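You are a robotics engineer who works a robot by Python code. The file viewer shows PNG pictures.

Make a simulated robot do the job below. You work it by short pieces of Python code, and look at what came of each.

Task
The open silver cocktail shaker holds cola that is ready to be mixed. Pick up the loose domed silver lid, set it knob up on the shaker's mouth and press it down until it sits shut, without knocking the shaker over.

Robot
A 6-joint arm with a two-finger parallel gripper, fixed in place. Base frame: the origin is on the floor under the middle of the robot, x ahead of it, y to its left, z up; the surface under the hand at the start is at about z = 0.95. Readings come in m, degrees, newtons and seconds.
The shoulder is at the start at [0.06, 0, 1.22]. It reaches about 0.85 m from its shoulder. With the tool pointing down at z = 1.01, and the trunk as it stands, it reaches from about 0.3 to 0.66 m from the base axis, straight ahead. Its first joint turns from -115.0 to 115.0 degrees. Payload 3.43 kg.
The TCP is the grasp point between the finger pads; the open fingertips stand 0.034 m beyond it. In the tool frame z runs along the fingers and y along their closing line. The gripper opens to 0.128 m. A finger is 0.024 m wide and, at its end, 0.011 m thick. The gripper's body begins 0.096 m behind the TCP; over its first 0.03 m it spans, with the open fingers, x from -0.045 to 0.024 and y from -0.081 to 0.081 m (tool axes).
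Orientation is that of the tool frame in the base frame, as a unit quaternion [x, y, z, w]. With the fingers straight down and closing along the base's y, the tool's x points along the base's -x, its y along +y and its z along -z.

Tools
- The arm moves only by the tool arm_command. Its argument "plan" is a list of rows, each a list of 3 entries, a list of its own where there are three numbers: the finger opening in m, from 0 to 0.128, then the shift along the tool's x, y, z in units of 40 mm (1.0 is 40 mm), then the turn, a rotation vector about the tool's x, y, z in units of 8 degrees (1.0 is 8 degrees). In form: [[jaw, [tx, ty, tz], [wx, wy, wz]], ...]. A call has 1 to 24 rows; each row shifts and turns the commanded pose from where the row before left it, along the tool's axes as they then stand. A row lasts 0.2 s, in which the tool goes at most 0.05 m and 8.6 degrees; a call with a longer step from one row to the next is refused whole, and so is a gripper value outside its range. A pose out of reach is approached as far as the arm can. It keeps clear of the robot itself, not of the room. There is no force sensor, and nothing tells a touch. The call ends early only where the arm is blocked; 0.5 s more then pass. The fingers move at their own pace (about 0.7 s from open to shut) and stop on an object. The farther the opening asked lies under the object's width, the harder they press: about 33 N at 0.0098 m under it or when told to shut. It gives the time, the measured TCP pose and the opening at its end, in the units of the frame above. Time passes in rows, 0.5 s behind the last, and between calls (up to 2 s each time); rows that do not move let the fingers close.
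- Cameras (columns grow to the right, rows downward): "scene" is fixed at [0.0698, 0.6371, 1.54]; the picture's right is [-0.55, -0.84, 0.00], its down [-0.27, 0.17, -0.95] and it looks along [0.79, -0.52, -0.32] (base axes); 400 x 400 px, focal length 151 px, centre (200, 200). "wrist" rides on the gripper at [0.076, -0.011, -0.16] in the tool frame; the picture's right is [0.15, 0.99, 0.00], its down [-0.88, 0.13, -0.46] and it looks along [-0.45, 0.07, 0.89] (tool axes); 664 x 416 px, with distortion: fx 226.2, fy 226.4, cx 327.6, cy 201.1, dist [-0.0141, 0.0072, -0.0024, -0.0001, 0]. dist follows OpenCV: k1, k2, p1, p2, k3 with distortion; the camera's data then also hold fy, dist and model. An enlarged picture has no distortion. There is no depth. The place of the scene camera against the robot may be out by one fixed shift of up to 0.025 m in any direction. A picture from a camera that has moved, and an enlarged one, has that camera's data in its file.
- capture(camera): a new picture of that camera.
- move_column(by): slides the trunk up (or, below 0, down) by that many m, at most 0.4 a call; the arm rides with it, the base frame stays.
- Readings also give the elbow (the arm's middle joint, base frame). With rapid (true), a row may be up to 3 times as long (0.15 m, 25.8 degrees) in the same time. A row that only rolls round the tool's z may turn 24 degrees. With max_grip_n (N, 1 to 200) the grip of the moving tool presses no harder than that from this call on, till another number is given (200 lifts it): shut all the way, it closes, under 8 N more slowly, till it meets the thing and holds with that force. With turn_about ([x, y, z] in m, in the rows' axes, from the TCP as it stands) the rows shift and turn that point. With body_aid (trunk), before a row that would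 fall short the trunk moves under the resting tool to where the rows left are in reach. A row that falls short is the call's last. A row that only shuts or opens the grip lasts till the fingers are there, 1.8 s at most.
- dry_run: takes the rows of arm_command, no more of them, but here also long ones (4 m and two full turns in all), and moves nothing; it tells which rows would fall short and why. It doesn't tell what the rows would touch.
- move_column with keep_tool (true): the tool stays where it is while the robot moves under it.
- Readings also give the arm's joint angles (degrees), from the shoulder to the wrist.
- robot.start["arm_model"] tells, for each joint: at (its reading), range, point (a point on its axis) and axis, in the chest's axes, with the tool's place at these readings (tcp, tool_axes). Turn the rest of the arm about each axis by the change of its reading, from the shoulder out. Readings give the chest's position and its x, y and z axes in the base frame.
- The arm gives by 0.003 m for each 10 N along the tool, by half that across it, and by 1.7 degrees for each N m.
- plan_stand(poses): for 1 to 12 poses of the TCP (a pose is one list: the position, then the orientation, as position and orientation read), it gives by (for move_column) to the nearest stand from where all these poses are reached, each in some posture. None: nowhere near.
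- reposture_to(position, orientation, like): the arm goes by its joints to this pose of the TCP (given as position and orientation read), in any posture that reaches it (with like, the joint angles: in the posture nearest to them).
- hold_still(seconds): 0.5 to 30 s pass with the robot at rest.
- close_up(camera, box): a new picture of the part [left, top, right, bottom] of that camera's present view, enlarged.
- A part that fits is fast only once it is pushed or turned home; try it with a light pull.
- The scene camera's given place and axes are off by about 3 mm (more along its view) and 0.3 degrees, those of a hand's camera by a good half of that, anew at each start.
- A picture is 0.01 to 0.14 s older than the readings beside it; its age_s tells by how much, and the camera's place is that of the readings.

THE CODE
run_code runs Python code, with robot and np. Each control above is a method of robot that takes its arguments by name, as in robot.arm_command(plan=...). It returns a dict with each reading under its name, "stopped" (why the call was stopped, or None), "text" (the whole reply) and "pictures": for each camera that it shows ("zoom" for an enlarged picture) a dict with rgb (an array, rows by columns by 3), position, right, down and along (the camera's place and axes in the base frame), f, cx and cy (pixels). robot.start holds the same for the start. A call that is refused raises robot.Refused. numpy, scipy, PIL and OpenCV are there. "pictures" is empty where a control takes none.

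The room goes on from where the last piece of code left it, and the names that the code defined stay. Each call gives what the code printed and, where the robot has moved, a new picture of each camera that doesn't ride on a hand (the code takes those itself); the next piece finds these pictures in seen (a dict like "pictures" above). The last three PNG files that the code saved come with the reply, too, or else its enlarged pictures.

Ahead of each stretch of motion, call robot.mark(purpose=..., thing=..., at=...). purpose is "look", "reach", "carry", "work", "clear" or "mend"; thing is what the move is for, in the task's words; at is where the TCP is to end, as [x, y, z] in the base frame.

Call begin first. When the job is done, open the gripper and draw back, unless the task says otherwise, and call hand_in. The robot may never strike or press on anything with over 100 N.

Request:
begin()

```text
The code runs in /workdir/runs/start0.
t: 0.0
position: [0.4041, 0.0496, 1.3272]
orientation: [0.0, 1.0, -0.001, 0.0]
grip_width: 0.1282
joint angles: [-8.2, 2.8, 0.0, 81.6, 0.0, 95.6, 8.2]
elbow: [0.1079, 0.0056, 1.5115]
trunk travel left (down, up): [-0.9, 0.09]
chest position: [0.0007, 0.0006, 1.2201]
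chest axes: [[1.0, 0.0004, 0.0], [-0.0004, 1.0, 0.0], [0.0, 0.0, 1.0]]
at 0 s; pictures: scene
```

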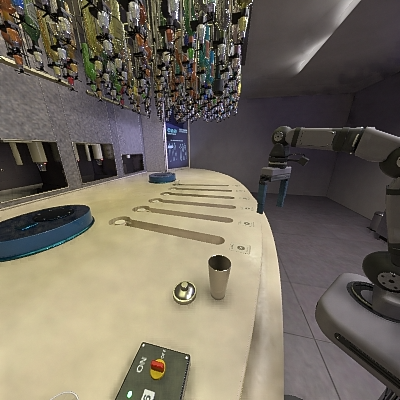

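```python
from PIL import Image
import json
print({k:v for k,v in robot.start.items() if k not in ('pictures',)})
def save(p,name,scale=1):
    im=Image.fromarray(np.asarray(p['rgb']).astype('uint8'))
    if scale!=1: im=im.resize((im.width*scale,im.height*scale),Image.LANCZOS)
    im.save(name)
def info(p): print({k:v for k,v in p.items() if k!='rgb'}, p['rgb'].shape)
r=robot.close_up(camera='scene',box=[160,240,245,325]); z0=r['pictures']['zoom']; info(z0); save(z0,'z0.png')
r=robot.capture(camera='wrist'); w0=r['pictures']['wrist']; info(w0); save(w0,'w0.png',2)
s0=robot.start['pictures']['scene']; info(s0); save(s0,'s0.png',3)
```

```text
{'stopped': None, 'text': 't: 0.0\nposition: [0.4041, 0.0496, 1.3272]\norientation: [0.0, 1.0, -0.001, 0.0]\ngrip_width: 0.1282\njoint angles: [-8.2, 2.8, 0.0, 81.6, 0.0, 95.6, 8.2]\nelbow: [0.1079, 0.0056, 1.5115]\ntrunk travel left (down, up): [-0.9, 0.09]\nchest position: [0.0007, 0.0006, 1.2201]\nchest axes: [[1.0, 0.0004, 0.0], [-0.0004, 1.0, 0.0], [0.0, 0.0, 1.0]]', 't': 0.0, 'position': [0.4041, 0.0496, 1.3272], 'orientation': [0.0, 1.0, -0.001, 0.0], 'grip_width': 0.1282, 'joint angles': [-8.2, 2.8, 0.0, 81.6, 0.0, 95.6, 8.2], 'elbow': [0.1079, 0.0056, 1.5115], 'trunk travel left (down, up)': [-0.9, 0.09], 'chest position': [0.0007, 0.0006, 1.2201], 'chest axes': [[1.0, 0.0004, 0.0], [-0.0004, 1.0, 0.0], [0.0, 0.0, 1.0]], 'arm_model': {'at': [-8.2, 2.85, 0.0, 81.57, -0.01, 95.58, 8.16], 'range': [[-112.0, 112.0], [-18.0, 155.0], [0.0, 0.0], [2.0, 147.0], [-164.0, 164.0], [-115.0, 115.0], [-172.0, 172.0]], 'point': [[0.06, 0.0, -0.1], [0.06, 0.0, 0.0], [0.0644, 0.0006, 0.089], [0.1092, 0.0071, 0.2949], [0.2013, 0.0204, 0.3392], [0.4043, 0.0496, 0.3592], [0.4043, 0.0496, 0.2892]], 'axis': [[0.0, 0.0, -1.0], [-0.1427, 0.9898,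 0.0], [0.0, 0.0, 0.0], [-0.1427, 0.9898, 0.0], [0.9851, 0.142, 0.0973], [-0.1427, 0.9898, -0.0001], [0.0001, -0.0001, -1.0]], 'slides': [False, False, False, False, False, False, False], 'tcp': [0.4043, 0.0496, 0.1082], 'tool_axes': [[-1.0, -0.0006, -0.0001], [-0.0006, 1.0, -0.0001], [0.0001, -0.0001, -1.0]]}}
{'position': array([0.0698, 0.6371, 1.54  ]), 'right': array([-0.5458, -0.8379,  0.    ]), 'down': array([-0.2684,  0.1748, -0.9473]), 'along': array([ 0.7938, -0.517 , -0.3203]), 'f': 712.6, 'cx': 188.2, 'cy': -188.2, 'age_s': 0.048} (400, 400, 3)
{'position': array([0.3289, 0.0389, 1.4883]), 'right': array([-0.1466,  0.9892,  0.001 ]), 'down': array([0.8801, 0.1301, 0.4567]), 'along': array([ 0.4516,  0.0678, -0.8896]), 'f': 226.2, 'cx': 327.6, 'cy': 201.1, 'fy': 226.4, 'dist': array([-0.0141,  0.0072, -0.0024, -0.0001,  0.    ]), 'model': 'radial', 'age_s': 0.024} (416, 664, 3)
{'position': array([0.0698, 0.6371, 1.54  ]), 'right': array([-0.5458, -0.8379,  0.    ]), 'down': array([-0.2684,  0.1748, -0.9473]), 'along': array([ 0.7938, -0.517 , -0.3203]), 'f': 151.4, 'cx': 200.0, 'cy': 200.0, 'age_s': 0.048} (400, 400, 3)
at 0 s; pictures: z0.png, w0.png, s0.png
```

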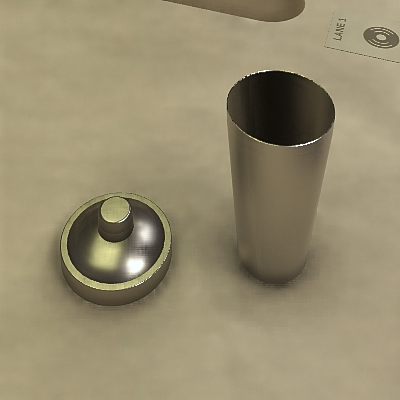

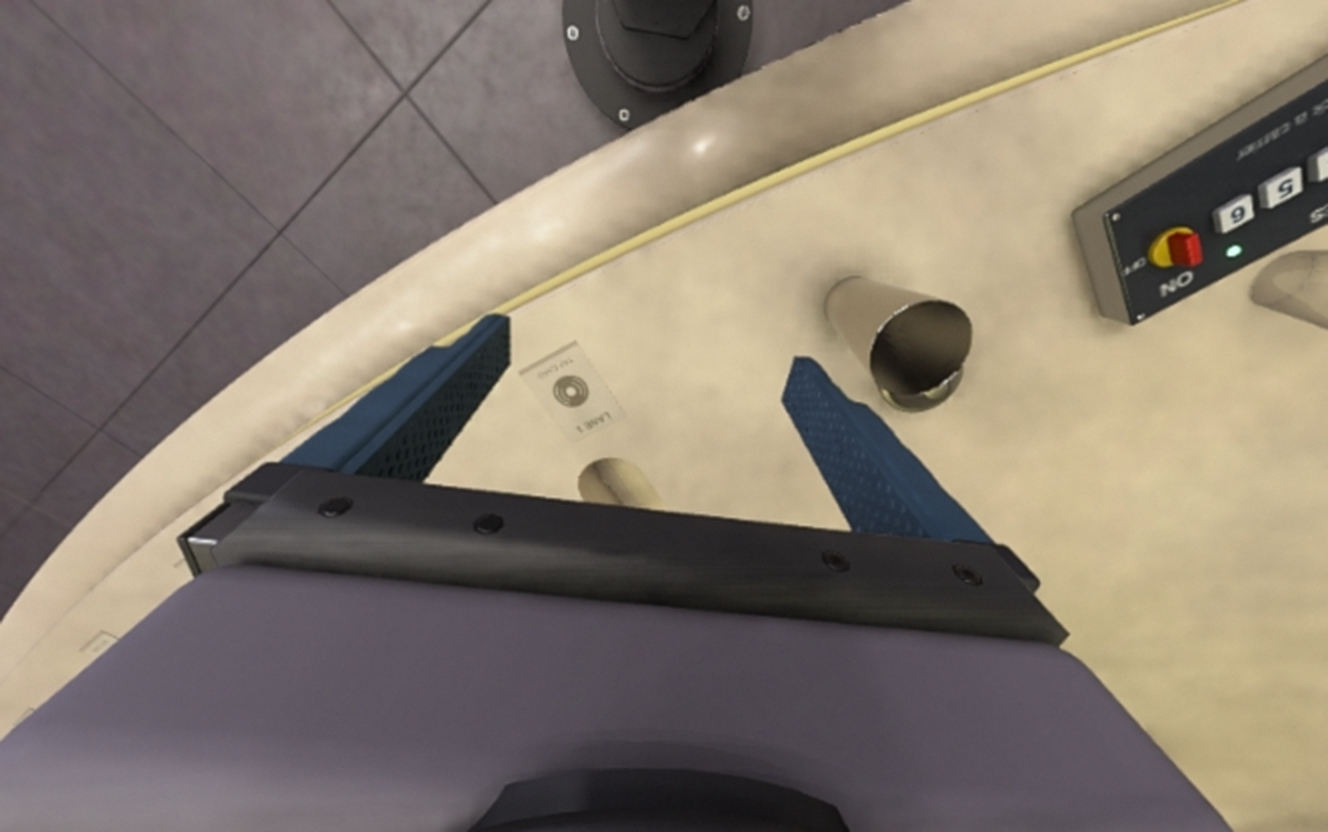

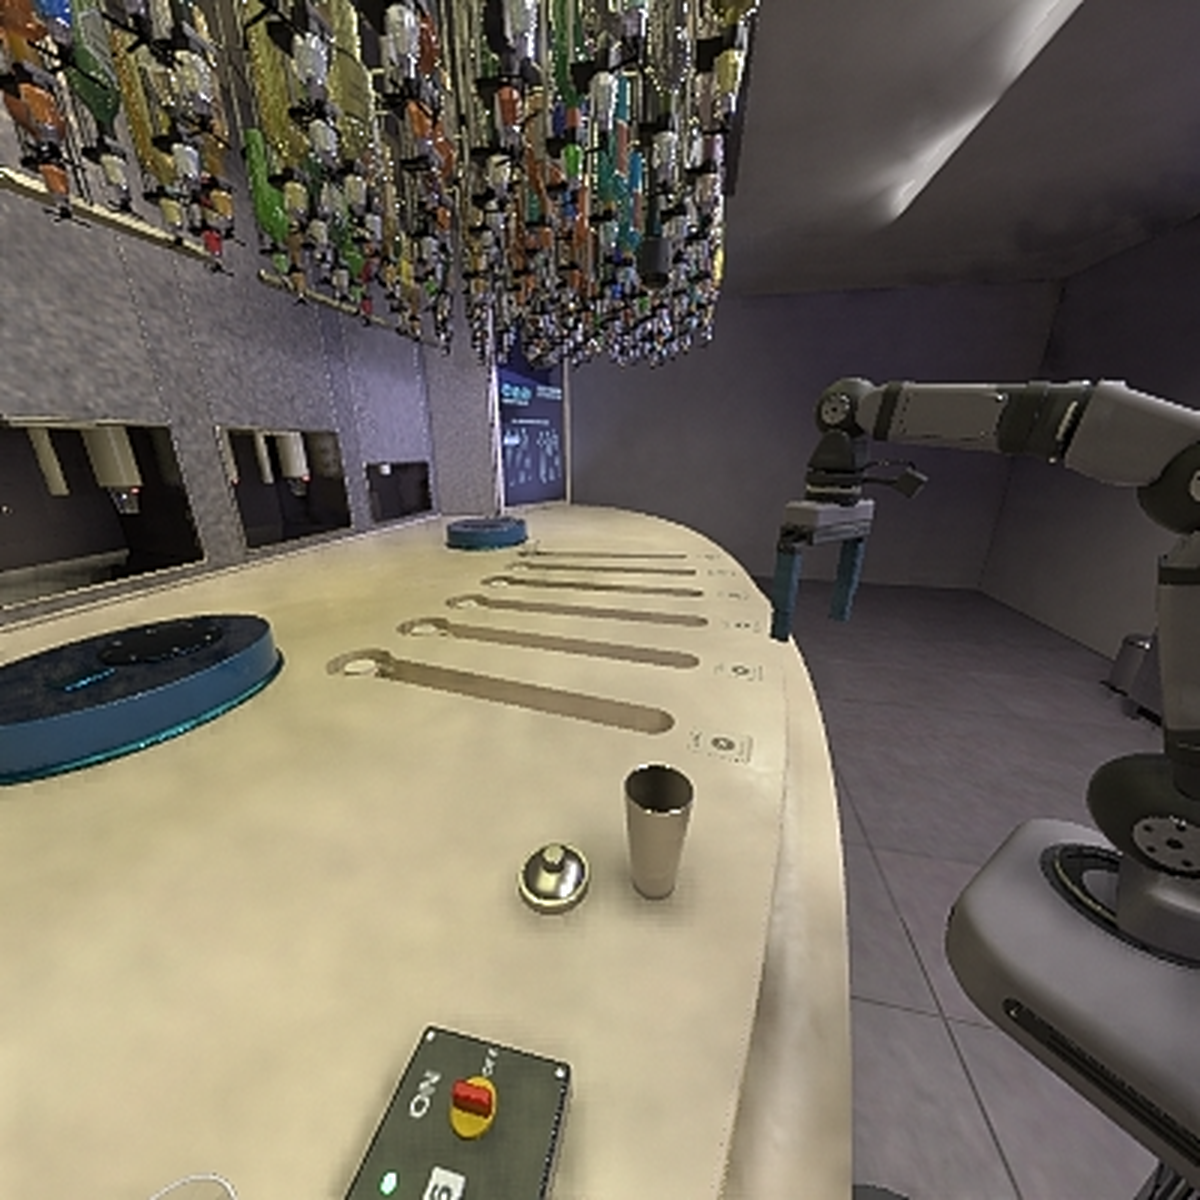

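```python
def zoom(cam,box,name,scale=2):
    r=robot.close_up(camera=cam,box=box); p=r['pictures']['zoom']; info(p); save(p,name,scale); return p
zl=zoom('scene',[165,272,205,312],'zl.png')
zs=zoom('scene',[192,248,248,304],'zs.png')
zw=zoom('wrist',[400,125,500,215],'zw.png')
```

```text
{'position': array([0.0698, 0.6371, 1.54  ]), 'right': array([-0.5458, -0.8379,  0.    ]), 'down': array([-0.2684,  0.1748, -0.9473]), 'along': array([ 0.7938, -0.517 , -0.3203]), 'f': 1514.3, 'cx': 350.0, 'cy': -720.0, 'age_s': 0.048} (400, 400, 3)
{'position': array([0.0698, 0.6371, 1.54  ]), 'right': array([-0.5458, -0.8379,  0.    ]), 'down': array([-0.2684,  0.1748, -0.9473]), 'along': array([ 0.7938, -0.517 , -0.3203]), 'f': 1081.6, 'cx': 57.1, 'cy': -342.9, 'age_s': 0.048} (400, 400, 3)
{'position': array([0.3289, 0.0389, 1.4883]), 'right': array([-0.1466,  0.9892,  0.001 ]), 'down': array([0.8801, 0.1301, 0.4567]), 'along': array([ 0.4516,  0.0678, -0.8896]), 'f': 1039.7, 'cx': -233.5, 'cy': 349.3, 'age_s': 0.024} (415, 664, 3)
at 0 s; pictures: zl.png, zs.png, zw.png
```

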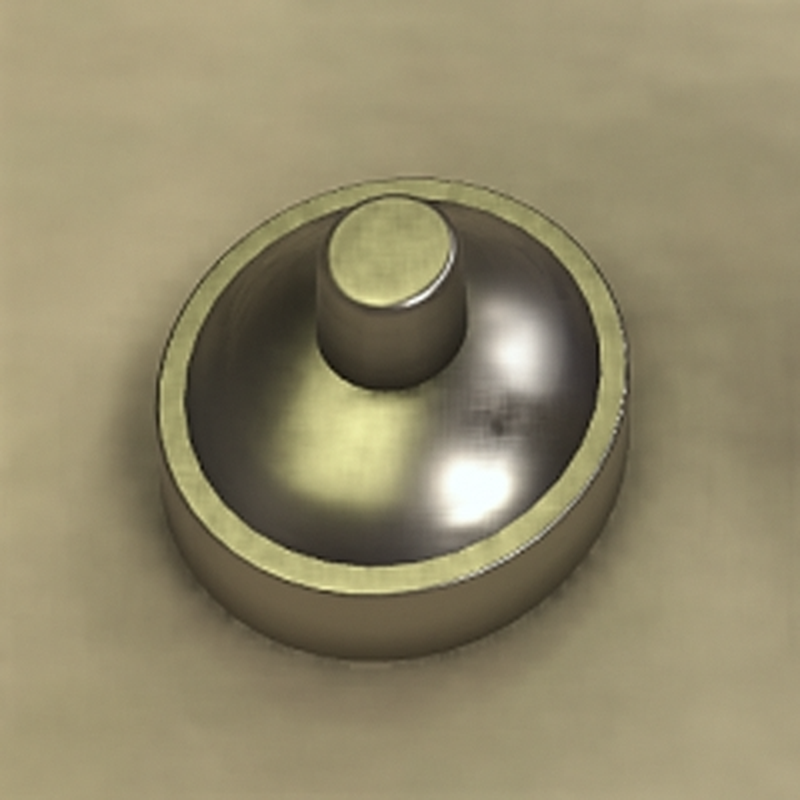

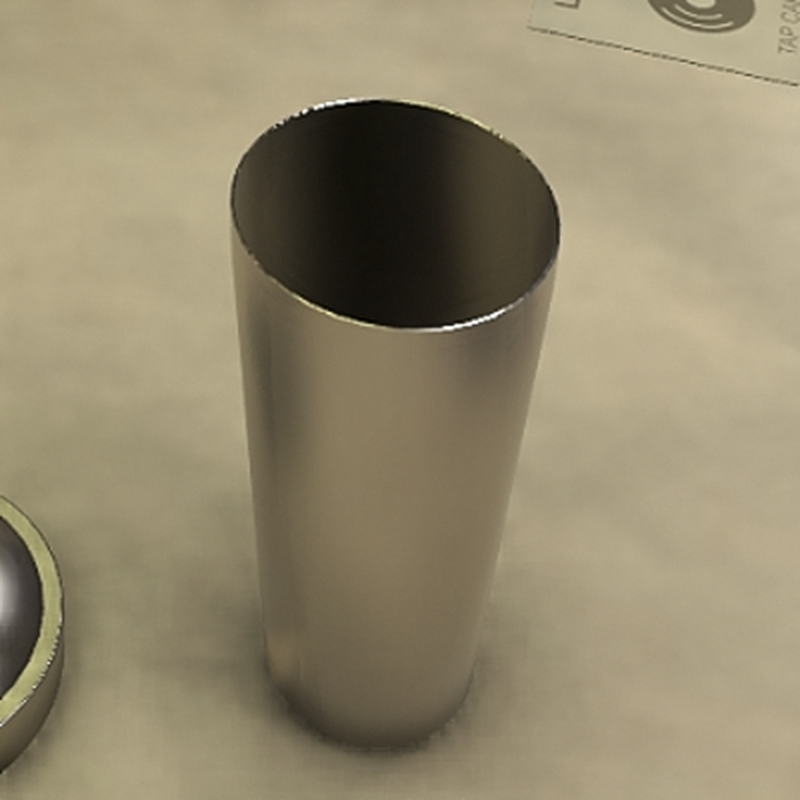

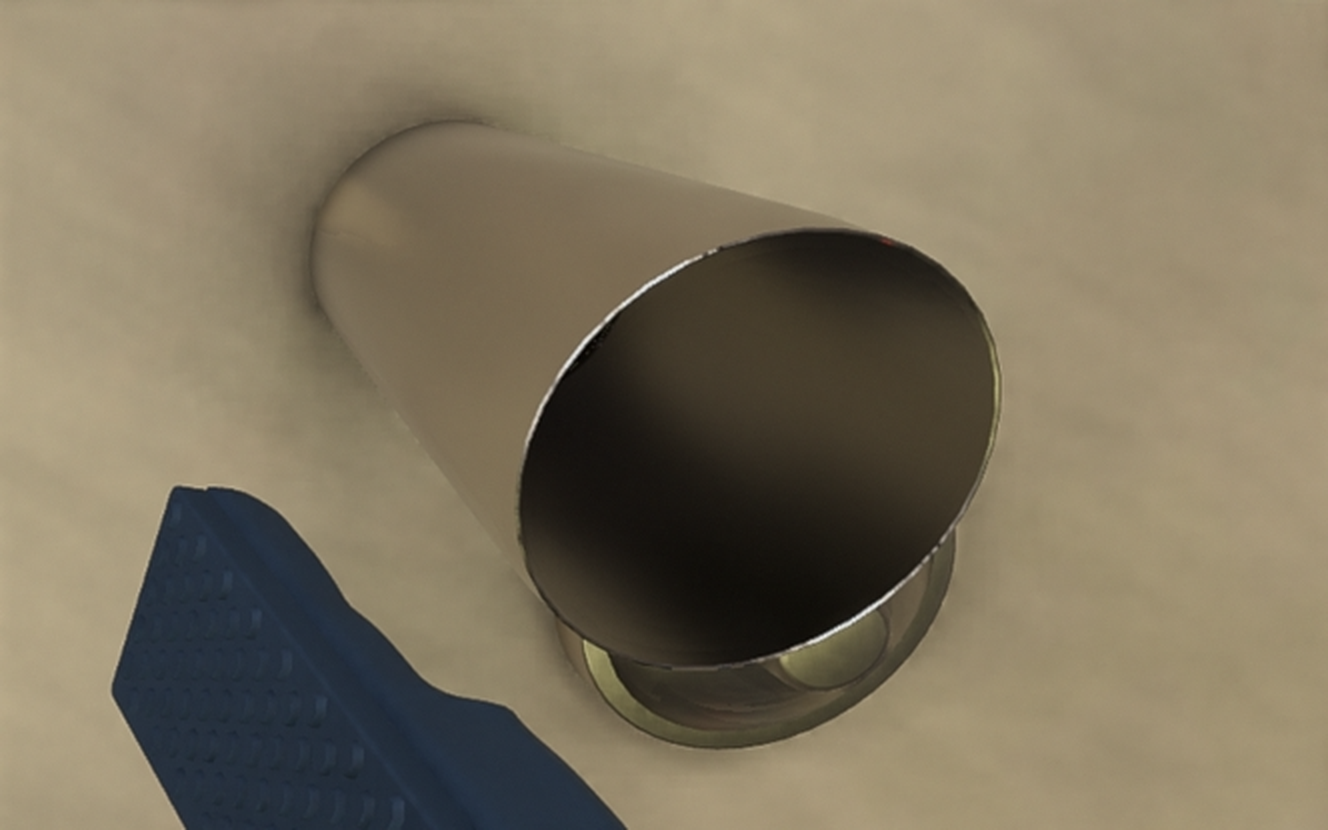

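```python
from scipy.optimize import least_squares
from scipy.spatial.transform import Rotation as Rot
import cv2
def ray(p,u,v):
    if 'dist' in p and p.get('dist') is not None:
        K=np.array([[p['f'],0,p['cx']],[0,p.get('fy',p['f']),p['cy']],[0,0,1]])
        x,y=cv2.undistortPoints(np.array([[[u,v]]],float),K,np.array(p['dist']))[0,0]
    else: x=(u-p['cx'])/p['f']; y=(v-p['cy'])/p['f']
    d=np.array(p['along'])+x*np.array(p['right'])+y*np.array(p['down'])
    return d/np.linalg.norm(d)
def proj(p,X,off=0):
    X=np.atleast_2d(X)-(np.array(p['position'])+off)
    z=X@np.array(p['along']); x=X@np.array(p['right'])/z; y=X@np.array(p['down'])/z
    return np.c_[p['cx']+p['f']*x,p['cy']+p['f']*y]
def onz(p,u,v,z,off=0):
    d=ray(p,u,v); o=np.array(p['position'])+off; return o+d*(z-o[2])/d[2]
def circ(p,pts,z,off=0):
    P=np.array([onz(p,u,v,z,off)[:2] for u,v in pts])
    A=np.c_[2*P,np.ones(len(P))]; s=np.linalg.lstsq(A,(P**2).sum(1),rcond=None)[0]
    r=np.sqrt(s[2]+s[0]**2+s[1]**2)
    return s[:2].round(4),round(r,4),round(np.std(np.linalg.norm(P-s[:2],axis=1)),5)
rs=np.array([(231,200),(260,132),(320,103),(380,99),(450,111),(510,145),(550,195),(561,235),(545,280),(500,315),(430,331),(360,324),(300,300),(250,255)])/2
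rw=np.array([(518,510),(530,430),(570,365),(640,293),(720,248),(830,228),(900,243),(970,298),(1001,385),(985,470),(950,535),(880,605),(800,648),(700,668),(610,652),(550,610),(525,560)])/2
for z in (1.09,1.10,1.11,1.12,1.13,1.14,1.15): print(z,circ(zs,rs,z),circ(zw,rw,z))
bs=np.array([(267,670),(285,712),(320,738),(375,749),(430,735),(463,705)])/2
bw=np.array([(320,305),(312,255),(330,190),(380,142),(440,122),(480,124)])/2
for z in (0.93,0.94,0.95,0.96): print(z,circ(zs,bs,z),circ(zw,bw,z))
lt=np.array([(157,400),(180,300),(250,220),(330,186),(410,177),(500,194),(580,250),(628,360),(610,450),(550,530),(460,581),(380,594),(280,575),(200,515)])/2
lb=np.array([(163,500),(200,580),(280,640),(380,661),(480,640),(570,575),(620,490)])/2
kt=np.array([(329,255),(345,215),(395,196),(440,212),(455,245),(435,287),(388,306),(345,290)])/2
for z in (0.95,0.96,0.97,0.98,1.0,1.01,1.02): print(z,circ(zl,lt,z),circ(zl,lb,z),circ(zl,kt,z))
zg=zoom('scene',[245,160,305,220],'zg.png')
```

```text
1.09 (array([0.4576, 0.2871]), np.float64(0.0478), np.float64(0.00064)) (array([0.4409, 0.3074]), np.float64(0.0475), np.float64(0.00025))
1.1 (array([0.449 , 0.2949]), np.float64(0.0467), np.float64(0.00063)) (array([0.4381, 0.3006]), np.float64(0.0463), np.float64(0.00024))
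1.11 (array([0.4404, 0.3027]), np.float64(0.0456), np.float64(0.00061)) (array([0.4353, 0.2939]), np.float64(0.0451), np.float64(0.00023))
1.12 (array([0.4318, 0.3105]), np.float64(0.0446), np.float64(0.0006)) (array([0.4324, 0.2872]), np.float64(0.0439), np.float64(0.00023))
1.13 (array([0.4231, 0.3183]), np.float64(0.0435), np.float64(0.00058)) (array([0.4296, 0.2804]), np.float64(0.0427), np.float64(0.00022))
1.14 (array([0.4145, 0.326 ]), np.float64(0.0425), np.float64(0.00057)) (array([0.4268, 0.2737]), np.float64(0.0415), np.float64(0.00022))
1.15 (array([0.4059, 0.3338]), np.float64(0.0414), np.float64(0.00056)) (array([0.424 , 0.2669]), np.float64(0.0403), np.float64(0.00021))
0.93 (array([0.4495, 0.2966]), np.float64(0.0322), np.float64(0.00062)) (array([0.4384, 0.3012]), np.float64(0.0317), np.float64(0.00029))
0.94 (array([0.4433, 0.3021]), np.float64(0.0317), np.float64(0.00061)) (array([0.4364, 0.2965]), np.float64(0.0311), np.float64(0.00028))
0.95 (array([0.4371, 0.3077]), np.float64(0.0311), np.float64(0.0006)) (array([0.4345, 0.2918]), np.float64(0.0306), np.float64(0.00028))
0.96 (array([0.4309, 0.3133]), np.float64(0.0306), np.float64(0.00059)) (array([0.4325, 0.2871]), np.float64(0.03), np.float64(0.00027))
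0.95 (array([0.5286, 0.4191]), np.float64(0.0517), np.float64(0.00088)) (array([0.5141, 0.4253]), np.float64(0.0501), np.float64(0.00021)) (array([0.5562, 0.4048]), np.float64(0.0147), np.float64(0.00026))
0.96 (array([0.5208, 0.4228]), np.float64(0.0508), np.float64(0.00087)) (array([0.5065, 0.4289]), np.float64(0.0492), np.float64(0.00021)) (array([0.5479, 0.4087]), np.float64(0.0144), np.float64(0.00026))
0.97 (array([0.513 , 0.4265]), np.float64(0.05), np.float64(0.00085)) (array([0.499 , 0.4325]), np.float64(0.0484), np.float64(0.0002)) (array([0.5397, 0.4127]), np.float64(0.0142), np.float64(0.00025))
0.98 (array([0.5052, 0.4302]), np.float64(0.0491), np.float64(0.00084)) (array([0.4915, 0.4361]), np.float64(0.0475), np.float64(0.0002)) (array([0.5315, 0.4166]), np.float64(0.0139), np.float64(0.00025))
1.0 (array([0.4897, 0.4376]), np.float64(0.0473), np.float64(0.00081)) (array([0.4764, 0.4433]), np.float64(0.0458), np.float64(0.00019)) (array([0.515 , 0.4245]), np.float64(0.0134), np.float64(0.00024))
1.01 (array([0.4819, 0.4413]), np.float64(0.0465), np.float64(0.00079)) (array([0.4689, 0.4469]), np.float64(0.045), np.float64(0.00019)) (array([0.5067, 0.4284]), np.float64(0.0132), np.float64(0.00024))
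1.02 (array([0.4741, 0.445 ]), np.float64(0.0456), np.float64(0.00078)) (array([0.4614, 0.4505]), np.float64(0.0441), np.float64(0.00018)) (array([0.4985, 0.4323]), np.float64(0.0129), np.float64(0.00023))
{'position': array([0.0698, 0.6371, 1.54  ]), 'right': array([-0.5458, -0.8379,  0.    ]), 'down': array([-0.2684,  0.1748, -0.9473]), 'along': array([ 0.7938, -0.517 , -0.3203]), 'f': 1009.5, 'cx': -300.0, 'cy': 266.7, 'age_s': 0.048} (400, 400, 3)
at 0 s; pictures: zg.png
```

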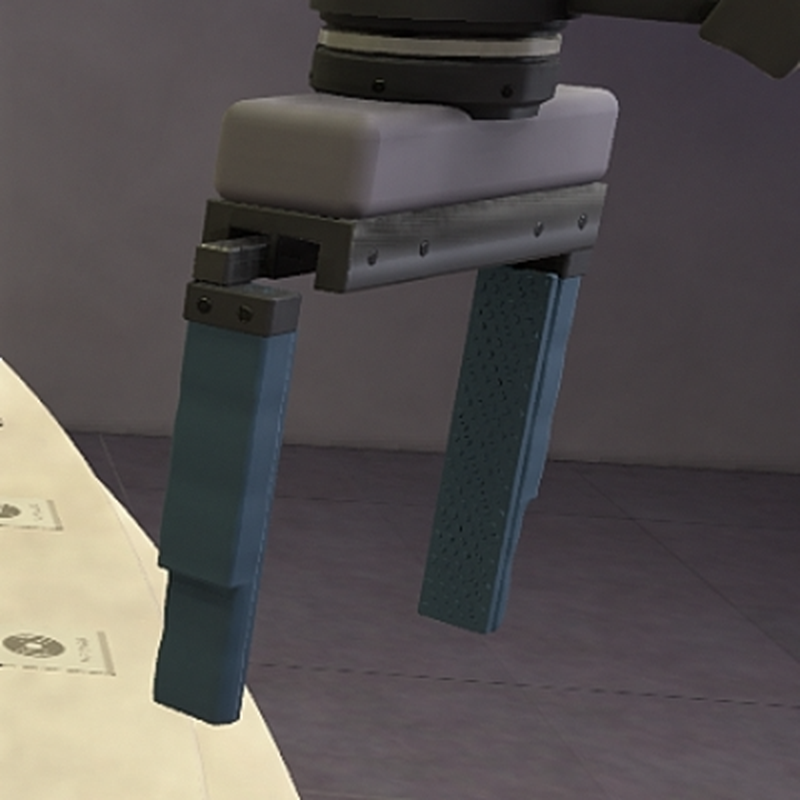

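```python
T=np.array([0.4041,0.0496,1.3272])
G=np.array([[.012,-.0641,-.034],[-.012,-.0641,-.034],[-.012,.0641,-.034],[-.012,.0751,-.034],[.012,.0751,-.034]])+T
print(proj(zg,G)*2)
a=zoom('scene',[222,232,262,262],'a.png'); b=zoom('wrist',[250,165,330,225],'b.png')
c=zoom('scene',[130,335,200,400],'c.png')
```

```text
[[443.27082179 612.1557679 ]
 [512.22733402 633.74947455]
 [275.78931561 719.45796982]
 [253.06799411 727.69442134]
 [184.07067172 700.6975235 ]]
{'position': array([0.0698, 0.6371, 1.54  ]), 'right': array([-0.5458, -0.8379,  0.    ]), 'down': array([-0.2684,  0.1748, -0.9473]), 'along': array([ 0.7938, -0.517 , -0.3203]), 'f': 1514.3, 'cx': -220.0, 'cy': -270.0, 'age_s': 0.048} (400, 400, 3)
{'position': array([0.3289, 0.0389, 1.4883]), 'right': array([-0.1466,  0.9892,  0.001 ]), 'down': array([0.8801, 0.1301, 0.4567]), 'along': array([ 0.4516,  0.0678, -0.8896]), 'f': 1563.3, 'cx': 592.2, 'cy': 248.9, 'age_s': 0.024} (415, 664, 3)
{'position': array([0.0698, 0.6371, 1.54  ]), 'right': array([-0.5458, -0.8379,  0.    ]), 'down': array([-0.2684,  0.1748, -0.9473]), 'along': array([ 0.7938, -0.517 , -0.3203]), 'f': 865.3, 'cx': 400.0, 'cy': -742.9, 'age_s': 0.048} (400, 400, 3)
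at 0 s; pictures: a.png, b.png, c.png
```

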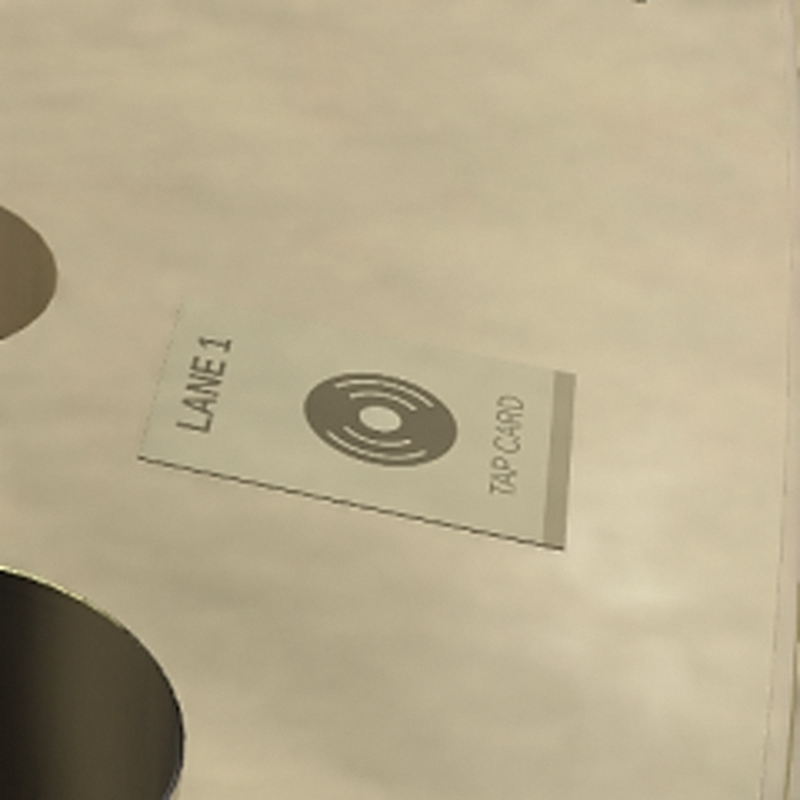

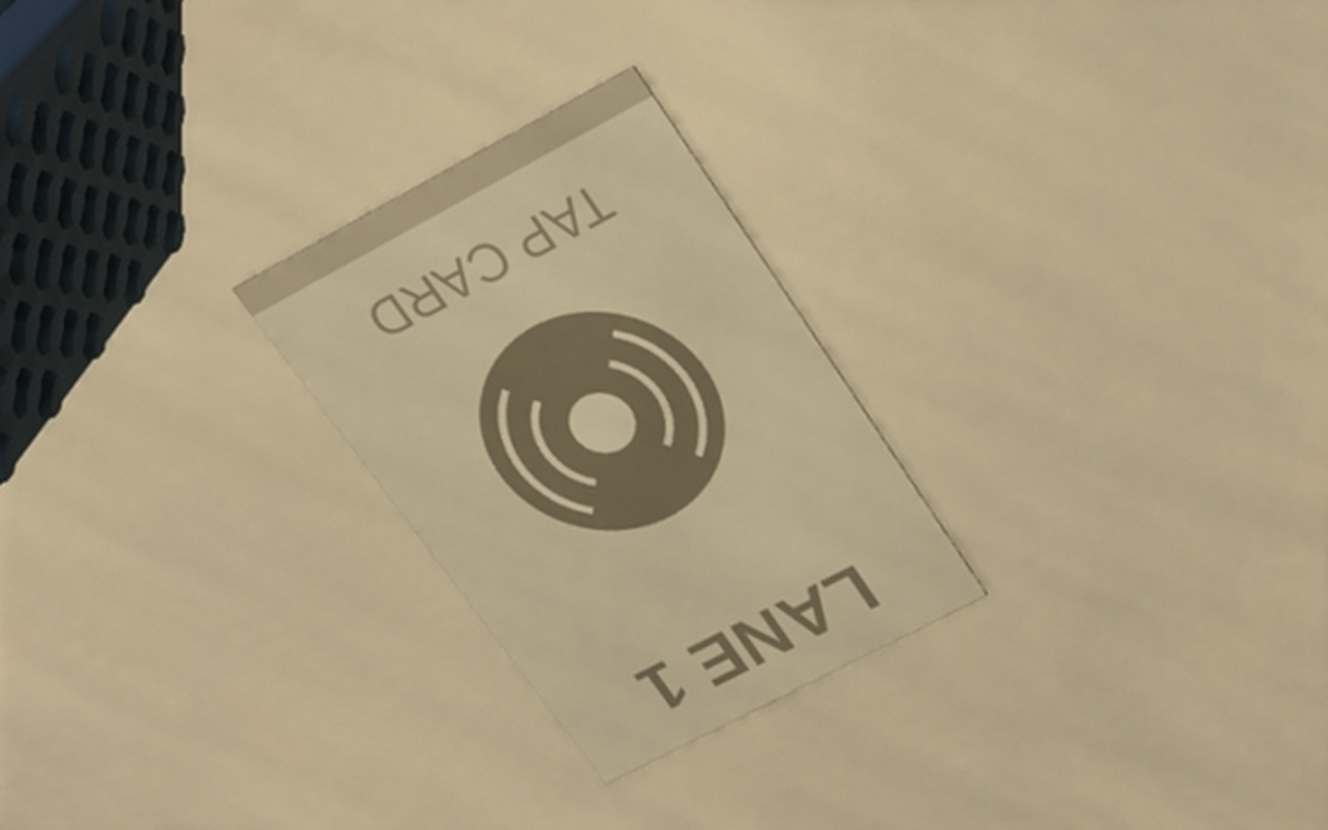

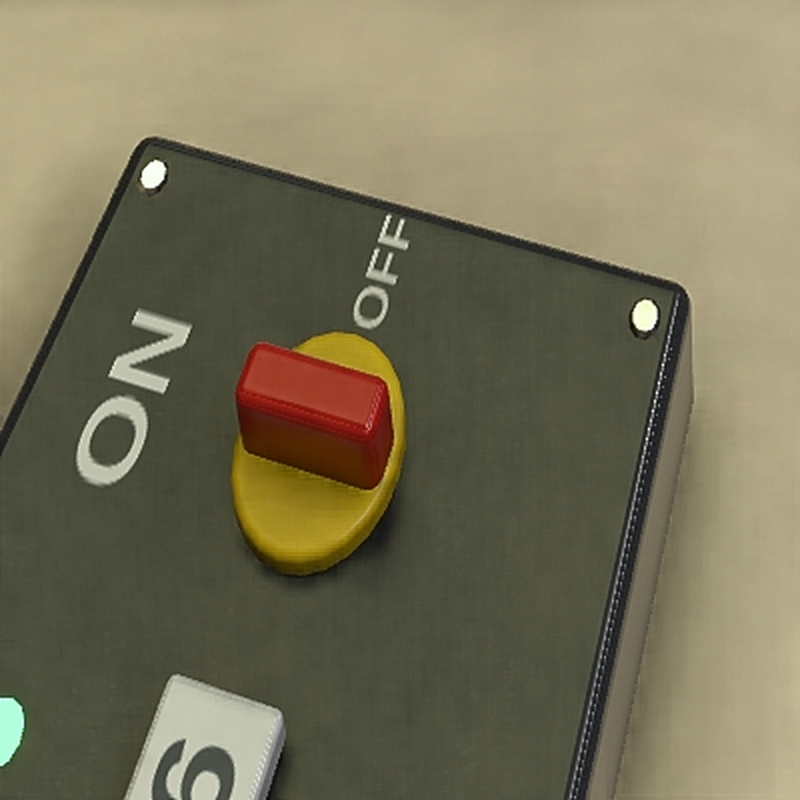

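```python
d=zoom('wrist',[525,85,645,170],'d.png')
e=zoom('wrist',[210,140,450,280],'e.png')
```

```text
{'position': array([0.3289, 0.0389, 1.4883]), 'right': array([-0.1466,  0.9892,  0.001 ]), 'down': array([0.8801, 0.1301, 0.4567]), 'along': array([ 0.4516,  0.0678, -0.8896]), 'f': 1091.5, 'cx': -911.9, 'cy': 559.6, 'age_s': 0.024} (415, 664, 3)
{'position': array([0.3289, 0.0389, 1.4883]), 'right': array([-0.1466,  0.9892,  0.001 ]), 'down': array([0.8801, 0.1301, 0.4567]), 'along': array([ 0.4516,  0.0678, -0.8896]), 'f': 622.0, 'cx': 325.1, 'cy': 182.0, 'age_s': 0.024} (415, 664, 3)
at 0 s; pictures: d.png, e.png
```

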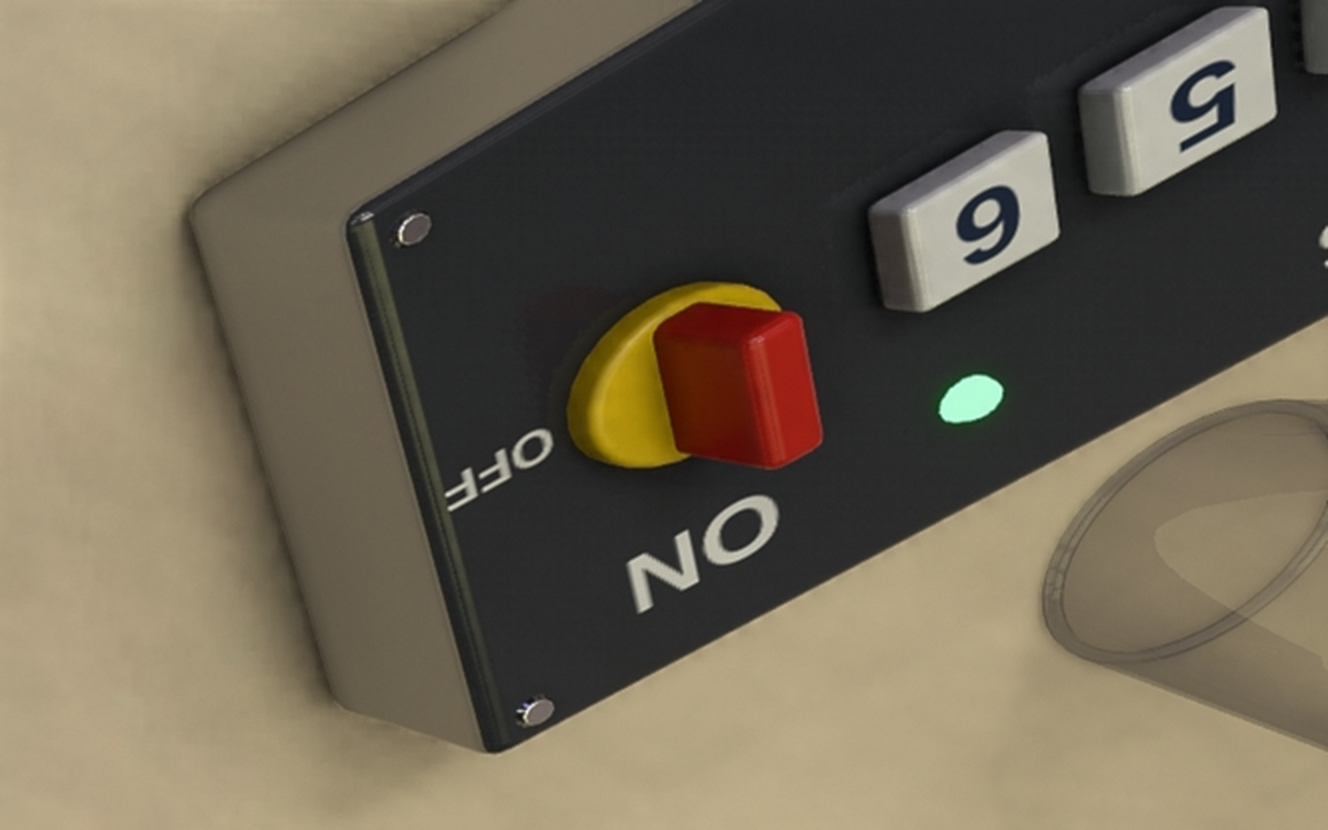

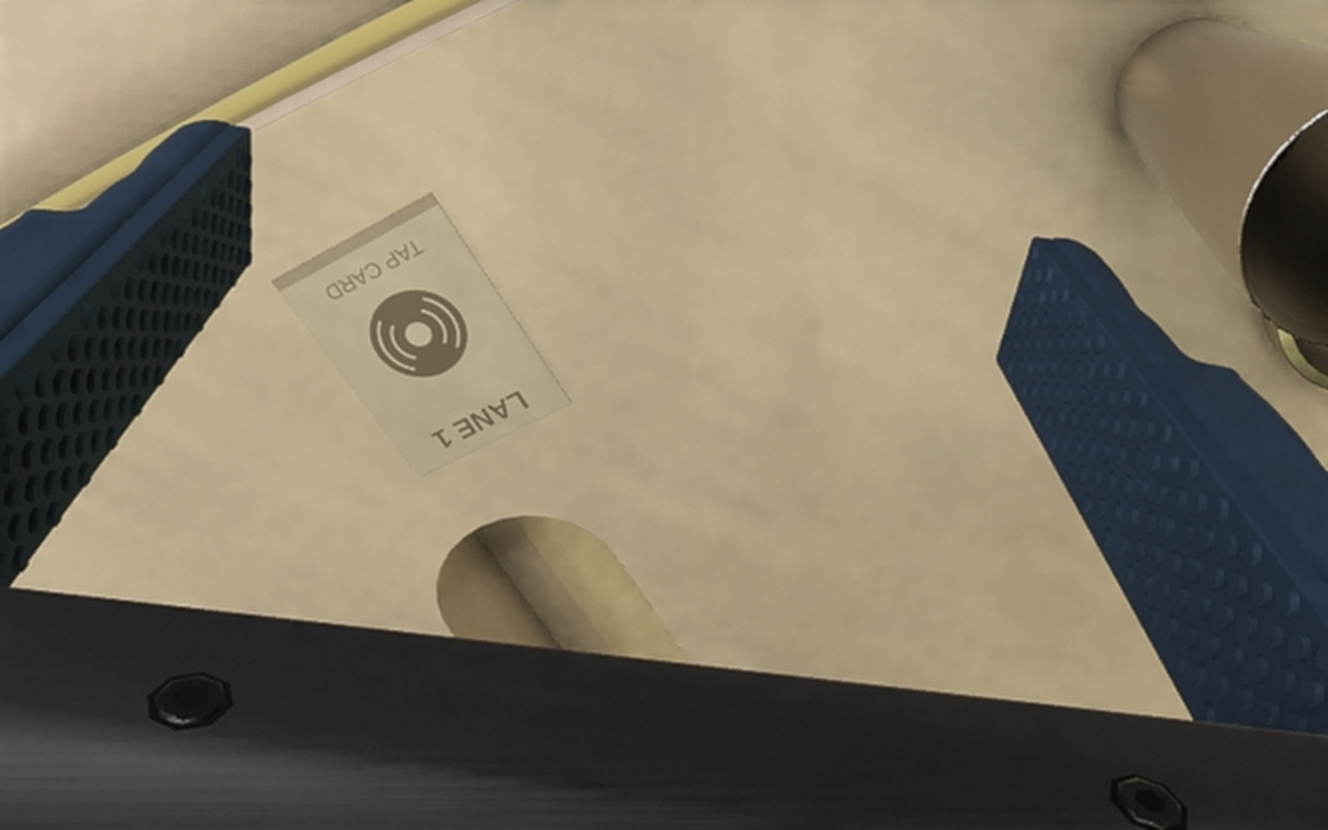

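```python
def corr(p,dt,dr,frame=None):
    # dt,dr in base frame, or in the tool frame if frame (Rotation) is given
    q=dict(p)
    if frame is not None: dt=frame.apply(dt); dr=frame.apply(dr)
    R=Rot.from_rotvec(dr)
    q['position']=np.array(p['position'])+dt
    for k in ('right','down','along'): q[k]=R.apply(np.array(p[k]))
    return q
R0=Rot.from_quat(robot.start['orientation'])
pairs=[(a,(378,418),b,(602,423)),(a,(564,549),b,(634,66)),(a,(576,374),b,(232,290)),(a,(138,457),b,(987,594)),
(c,(153,174),d,(538,711)),(c,(645,315),d,(414,228)),(c,(111,441),d,(741,528)),(c,(371,308),d,(532,449))]
def tri(p,uv,q,uv2):
    o1,o2=np.array(p['position']),np.array(q['position']); d1=ray(p,*uv); d2=ray(q,*uv2)
    t=np.linalg.lstsq(np.c_[d1,-d2],o2-o1,rcond=None)[0]
    return (o1+t[0]*d1+o2+t[1]*d2)/2, np.linalg.norm(o1+t[0]*d1-o2-t[1]*d2)
X0=np.array([tri(p,np.array(u)/2,q,np.array(v)/2)[0] for p,u,q,v in pairs])
def cres(p,pts,cx,cy,z,r):
    return np.array([np.linalg.norm(onz(p,u,v,z)[:2]-[cx,cy])-r for u,v in pts])
lw=np.array([(584,642),(600,690),(650,733),(720,748),(800,733),(880,685),(930,620),(955,545)])/2
kw=np.array([(778,660),(800,682),(830,689),(865,672),(889,630)])/2
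def res(x,verbose=False):
    S=lambda p:corr(p,x[0:3],x[3:6]); W=lambda p:corr(p,x[6:9],x[9:12],R0)
    X=x[12:36].reshape(-1,3); g=x[36:]
    out=[x[0:3]/0.015,x[3:6]/np.radians(.3),x[6:9]/0.0017,x[9:12]/np.radians(.17)]
    for (p,u,q,v),P in zip(pairs,X):
        out.append((proj(S(p),P)[0]-np.array(u)/2)/1.0); out.append((proj(W(q),P)[0]-np.array(v)/2)/1.0)
    out.append((X[:4,2]-g[0]-0.0005)/0.0005)
    out.append(((proj(S(zg),G[:3])-np.array([(418,613),(487,632),(239,719)])/2)/2).ravel())
    Gw=np.array([[-.012,-.0641,-.034],[.012,-.0641,-.034],[-.012,.0641,-.034],[.012,.0641,-.034]])+T
    out.append(((proj(W(e),Gw)-np.array([(249,129),(250,262),(1034,238),(997,360)])/2)/3).ravel())
    zt,sx,sy,sz,sr,br,lx,ly,lz,lr,kz,kr=g
    out+= [cres(S(zs),rs,sx,sy,sz,sr)/.0006,cres(W(zw),rw,sx,sy,sz,sr)/.0006,cres(S(zs),bs,sx,sy,zt,br)/.001,cres(W(zw),bw,sx,sy,zt,br)/.001,
      cres(S(zl),lt,lx,ly,lz,lr)/.0008,cres(W(zw),lw,lx,ly,lz,lr)/.0008,cres(S(zl),lb,lx,ly,zt,lr)/.0008,cres(S(zl),kt,lx,ly,kz,kr)/.0006,cres(W(zw),kw,lx,ly,kz,kr)/.001]
    if verbose:
        for o in out: print(np.round(o,1))
    return np.concatenate(out)
x0=np.r_[np.zeros(12),X0.ravel(),.95,.435,.295,1.11,.045,.031,.51,.41,.97,.05,1.01,.013]
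sol=least_squares(res,x0,x_scale=0.01); x=sol.x
res(x,True)
np.set_printoptions(suppress=True,precision=4,linewidth=150)
cov=np.linalg.inv(sol.jac.T@sol.jac); sd=np.sqrt(np.diag(cov))
print(x[:3],np.degrees(x[3:6]),x[6:9],np.degrees(x[9:12])); print(x[12:36].reshape(-1,3))
for n,v,s in zip('zt,sx,sy,sz,sr,br,lx,ly,lz,lr,kz,kr'.split(','),x[36:],sd[36:]): print(n,round(v,4),round(s,4))
xcal=x.copy()
```

```text
[ 0.2 -1.4 -0.6]
[-1.4  0.9  0.3]
[1.  0.4 0.9]
[-0.1  0.8  0.2]
[0.4 0. ]
[0.1 0.2]
[0.  0.1]
[-0.  0.]
[-0.6  0.1]
[-0.2 -0.3]
[-0.2 -0.2]
[-0.  -0.2]
[-0.1 -0.1]
[-0.  -0.1]
[0.4 0.2]
[0.1 0.4]
[0.2 0.1]
[0.  0.2]
[-0.3 -0.2]
[-0.1 -0.4]
[-0.1  0.   0.2 -0. ]
[-0.  -0.2  0.2  0.6  0.7  0.1]
[ 0.6 -0.5  0.4  0.4 -0.1 -0.3 -0.5  0.6]
[-0.7  1.3  1.  -0.7 -0.  -1.  -0.9  0.8  1.   0.7  0.  -0.3 -0.4 -0.6]
[-0.2  0.6 -0.8 -0.3  0.   0.2 -0.  -0.4  0.2 -0.   0.2  0.2 -0.4 -0.5
  0.   0.9  0.2]
[-0.3  0.9  0.3 -0.9 -0.7  0.6]
[ 0.1 -0.7  0.2  0.   0.   0.4]
[-0.3  1.3  2.4  0.8 -0.6 -1.  -1.3 -0.2  0.1  0.5  0.5  0.1 -0.3 -0.9]
[-0.4 -0.1 -0.2 -0.1  0.1 -0.1 -1.1 -0.1]
[-0.  -0.2 -0.3  0.3  0.5  0.2  0.2]
[-1.2 -0.1 -0.2 -0.1  0.   0.3  0.5 -0.7]
[ 0.8 -0.2  0.9  0.7  0.5]
[ 0.0036 -0.0212 -0.0091] [-0.4311  0.2586  0.0915] [0.0016 0.0006 0.0015] [-0.0158  0.1413  0.0328]
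[[ 0.5966 -0.0311  0.9539]
 [ 0.5248 -0.0299  0.9539]
 [ 0.5789 -0.1005  0.954 ]
 [ 0.6224  0.0452  0.9539]
 [ 0.3906  0.5968  0.9994]
 [ 0.3002  0.5063  0.9995]
 [ 0.3462  0.6166  0.9982]
 [ 0.3372  0.56    0.998 ]]
zt 0.9534 0.0034
sx 0.4308 0.001
sy 0.2897 0.0018
sz 1.1156 0.002
sr 0.0442 0.0003
br 0.03 0.0004
lx 0.506 0.0016
ly 0.4053 0.0027
lz 0.9711 0.0033
lr 0.0489 0.0004
kz 1.0036 0.003
kr 0.0132 0.0002
at 0 s; pictures: none, as the robot has not moved
```

```python
from scipy.interpolate import CubicSpline, PchipInterpolator
from scipy.spatial.transform import Slerp
Rdown=Rot.from_quat([0,1,0,0])
def Ryaw(deg): return Rot.from_euler('z',deg,degrees=True)*Rdown
cmd={'p':T.copy(),'R':Rdown,'jaw':0.128}
def rows_for(poses,start=None):
    s=start or cmd; p,R=s['p'],s['R']; rows=[]
    for P,Q,j in poses:
        rows.append([float(j),(R.inv().apply(np.array(P)-p)/0.04).tolist(),(np.degrees((R.inv()*Q).as_rotvec())/8).tolist()])
        p,R=np.array(P),Q
    return rows
def path(way,R1,jaw,n,start=None,ease=True):
    s=start or cmd
    W=np.array([s['p']]+[np.array(w) for w in way]); L=np.r_[0,np.cumsum(np.linalg.norm(np.diff(W,axis=0),axis=1))]
    f=PchipInterpolator(L/L[-1],W,axis=0); sl=Slerp([0,1],Rot.concatenate([s['R'],R1]))
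    t=np.arange(1,n+1)/n
    u=(0.6*(3*t**2-2*t**3)+0.4*t) if ease else t
    u=np.clip(u,0,1)
    return [(f(k),sl(k),s['jaw']+(jaw-s['jaw'])*k) for k in u]
def go(poses,**kw):
    rows=rows_for(poses)
    r=robot.arm_command(plan=rows,**kw)
    cmd.update(p=np.array(poses[-1][0]),R=poses[-1][1],jaw=poses[-1][2])
    print(r['text']); print('stopped',r['stopped'],'meas-cmd',np.array(r['position'])-cmd['p'],np.degrees((Rot.from_quat(r['orientation'])*cmd['R'].inv()).as_rotvec()))
    return r
RY=Ryaw(45)
P1=path([(0.44,0.285,1.215)],RY,0.11,9)
st={'p':P1[-1][0],'R':RY,'jaw':0.11}
P2=path([(0.495,0.385,1.16),(0.506,0.405,1.08),(0.506,0.405,1.022)],RY,0.06,10,start=st)
print(np.round([np.linalg.norm(r[1])*40 for r in rows_for(P1+P2)],1))
print(robot.dry_run(plan=rows_for(P1+P2))['text'])
kb=np.array([(318,335),(335,368),(360,384),(390,390),(425,381),(455,355),(467,320)])/2
S=lambda p:corr(p,xcal[0:3],xcal[3:6])
for z in (0.98,0.984,0.988,0.992): print(z,circ(S(zl),kb,z))
```

```text
[17.1 26.2 32.7 36.6 37.9 36.6 32.7 26.2 17.1 19.1 27.2 31.2 30.9 27.4 34.  35.4 28.6 23.  15.4]
would fall short: row 14 (row 14: the arm is stretched; short by 0.023 m and 0.0 degrees; another posture of the arm reaches the last pose; with body_aid the robot looks for a place from which the rows are in reach)
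0.98 (array([0.5088, 0.4038]), np.float64(0.0154), np.float64(0.00015))
0.984 (array([0.5056, 0.4054]), np.float64(0.0153), np.float64(0.00015))
0.988 (array([0.5024, 0.4069]), np.float64(0.0152), np.float64(0.00015))
0.992 (array([0.4993, 0.4084]), np.float64(0.0151), np.float64(0.00015))
at 0 s; pictures: scene
```

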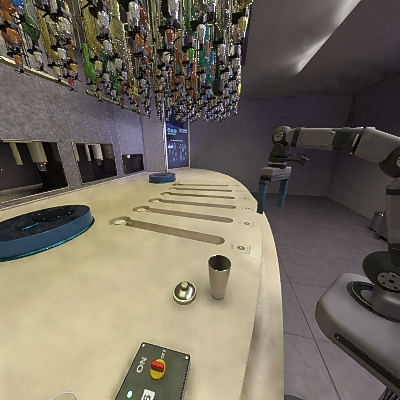

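```python
zc=zoom('scene',[262,130,322,190],'zc.png')
C=np.array([0.3289,0.0389,1.4883])
print(proj(S(zc),np.array([C,C+[0,0,-.02],C+[0,.04,0],C+[0,-.04,0],C+[-.02,0,0]]))*2)
```

```text
{'position': array([0.0698, 0.6371, 1.54  ]), 'right': array([-0.5458, -0.8379,  0.    ]), 'down': array([-0.2684,  0.1748, -0.9473]), 'along': array([ 0.7938, -0.517 , -0.3203]), 'f': 1009.5, 'cx': -413.3, 'cy': 466.7, 'age_s': 0.048} (400, 400, 3)
[[523.1733 440.3135]
 [505.9345 519.6998]
 [442.7667 446.9602]
 [597.3613 434.181 ]
 [610.0772 446.7208]]
at 0 s; pictures: zc.png
```

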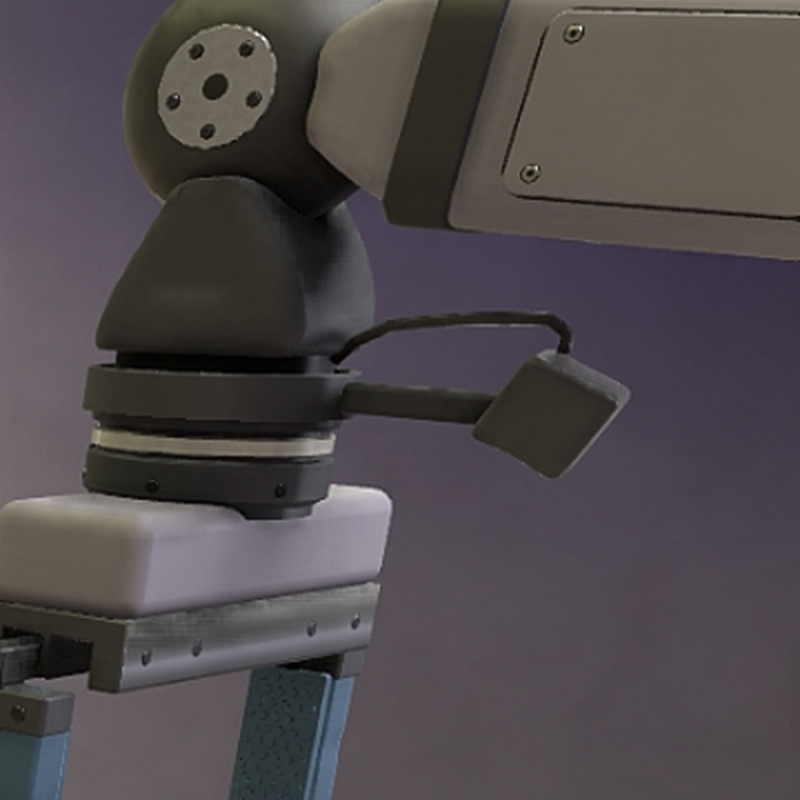

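```python
RG=Ryaw(45)*Rot.from_euler('y',-8,degrees=True)
zt_=RG.apply([0,0,1]); print(zt_)
def tcp_for(g): return np.array(g)-0.026*zt_
P1=path([tcp_for((0.44,0.295,1.19))],RG,0.11,9)
st={'p':P1[-1][0],'R':RG,'jaw':0.11}
P2=path([tcp_for(g) for g in [(0.488,0.377,1.135),(0.506,0.405,1.05),(0.506,0.405,0.995)]],RG,0.06,10,start=st)
st={'p':P2[-1][0],'R':RG,'jaw':0.06}
P3=path([tcp_for(g) for g in [(0.506,0.405,1.04),(0.498,0.393,1.16),(0.465,0.34,1.195),(0.431,0.29,1.175)]],RG,0.0,5,start=st)
print(robot.dry_run(plan=rows_for(P1+P2+P3))['text'])
```

```text
[ 0.0984  0.0984 -0.9903]
every row is in reach
at 0 s; pictures: scene
```

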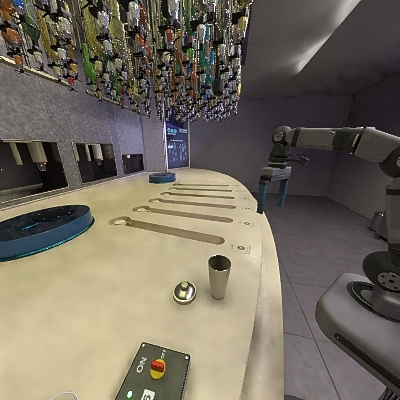

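```python
robot.mark(purpose='reach',thing='domed silver lid',at=tcp_for((0.506,0.405,0.995)).round(4).tolist())
r1=go(P1)
w1=robot.capture(camera='wrist')['pictures']['wrist']; info(w1); save(w1,'w1.png',2)
```

```text
t: 2.6
position: [0.4375, 0.2902, 1.2184]
orientation: [-0.382, 0.922, 0.025, 0.064]
grip_width: 0.1102
joint angles: [-37.1, 20.6, 0.0, 79.6, 1.0, 72.0, -8.3]
elbow: [0.1701, 0.0854, 1.4876]
joints allow a turn about the tool's z of: [180.0, -160.0]
trunk travel left (down, up): [-0.9, 0.09]
chest position: [0.0008, 0.0007, 1.2201]
chest axes: [[1.0, 0.0, 0.0], [0.0, 1.0, -0.0001], [0.0, 0.0001, 1.0]]
stopped None meas-cmd [ 0.0001 -0.0022  0.0027] [-0.2014 -0.025  -0.0011]
{'position': array([0.3764, 0.2132, 1.3667]), 'right': array([-0.803 ,  0.5956, -0.022 ]), 'down': array([0.4784, 0.6661, 0.5721]), 'along': array([ 0.3554,  0.4488, -0.8199]), 'f': 226.2, 'cx': 327.6, 'cy': 201.1, 'fy': 226.4, 'dist': array([-0.0141,  0.0072, -0.0024, -0.0001,  0.    ]), 'model': 'radial', 'age_s': 0.05} (416, 664, 3)
at 3 s; pictures: scene, w1.png
```

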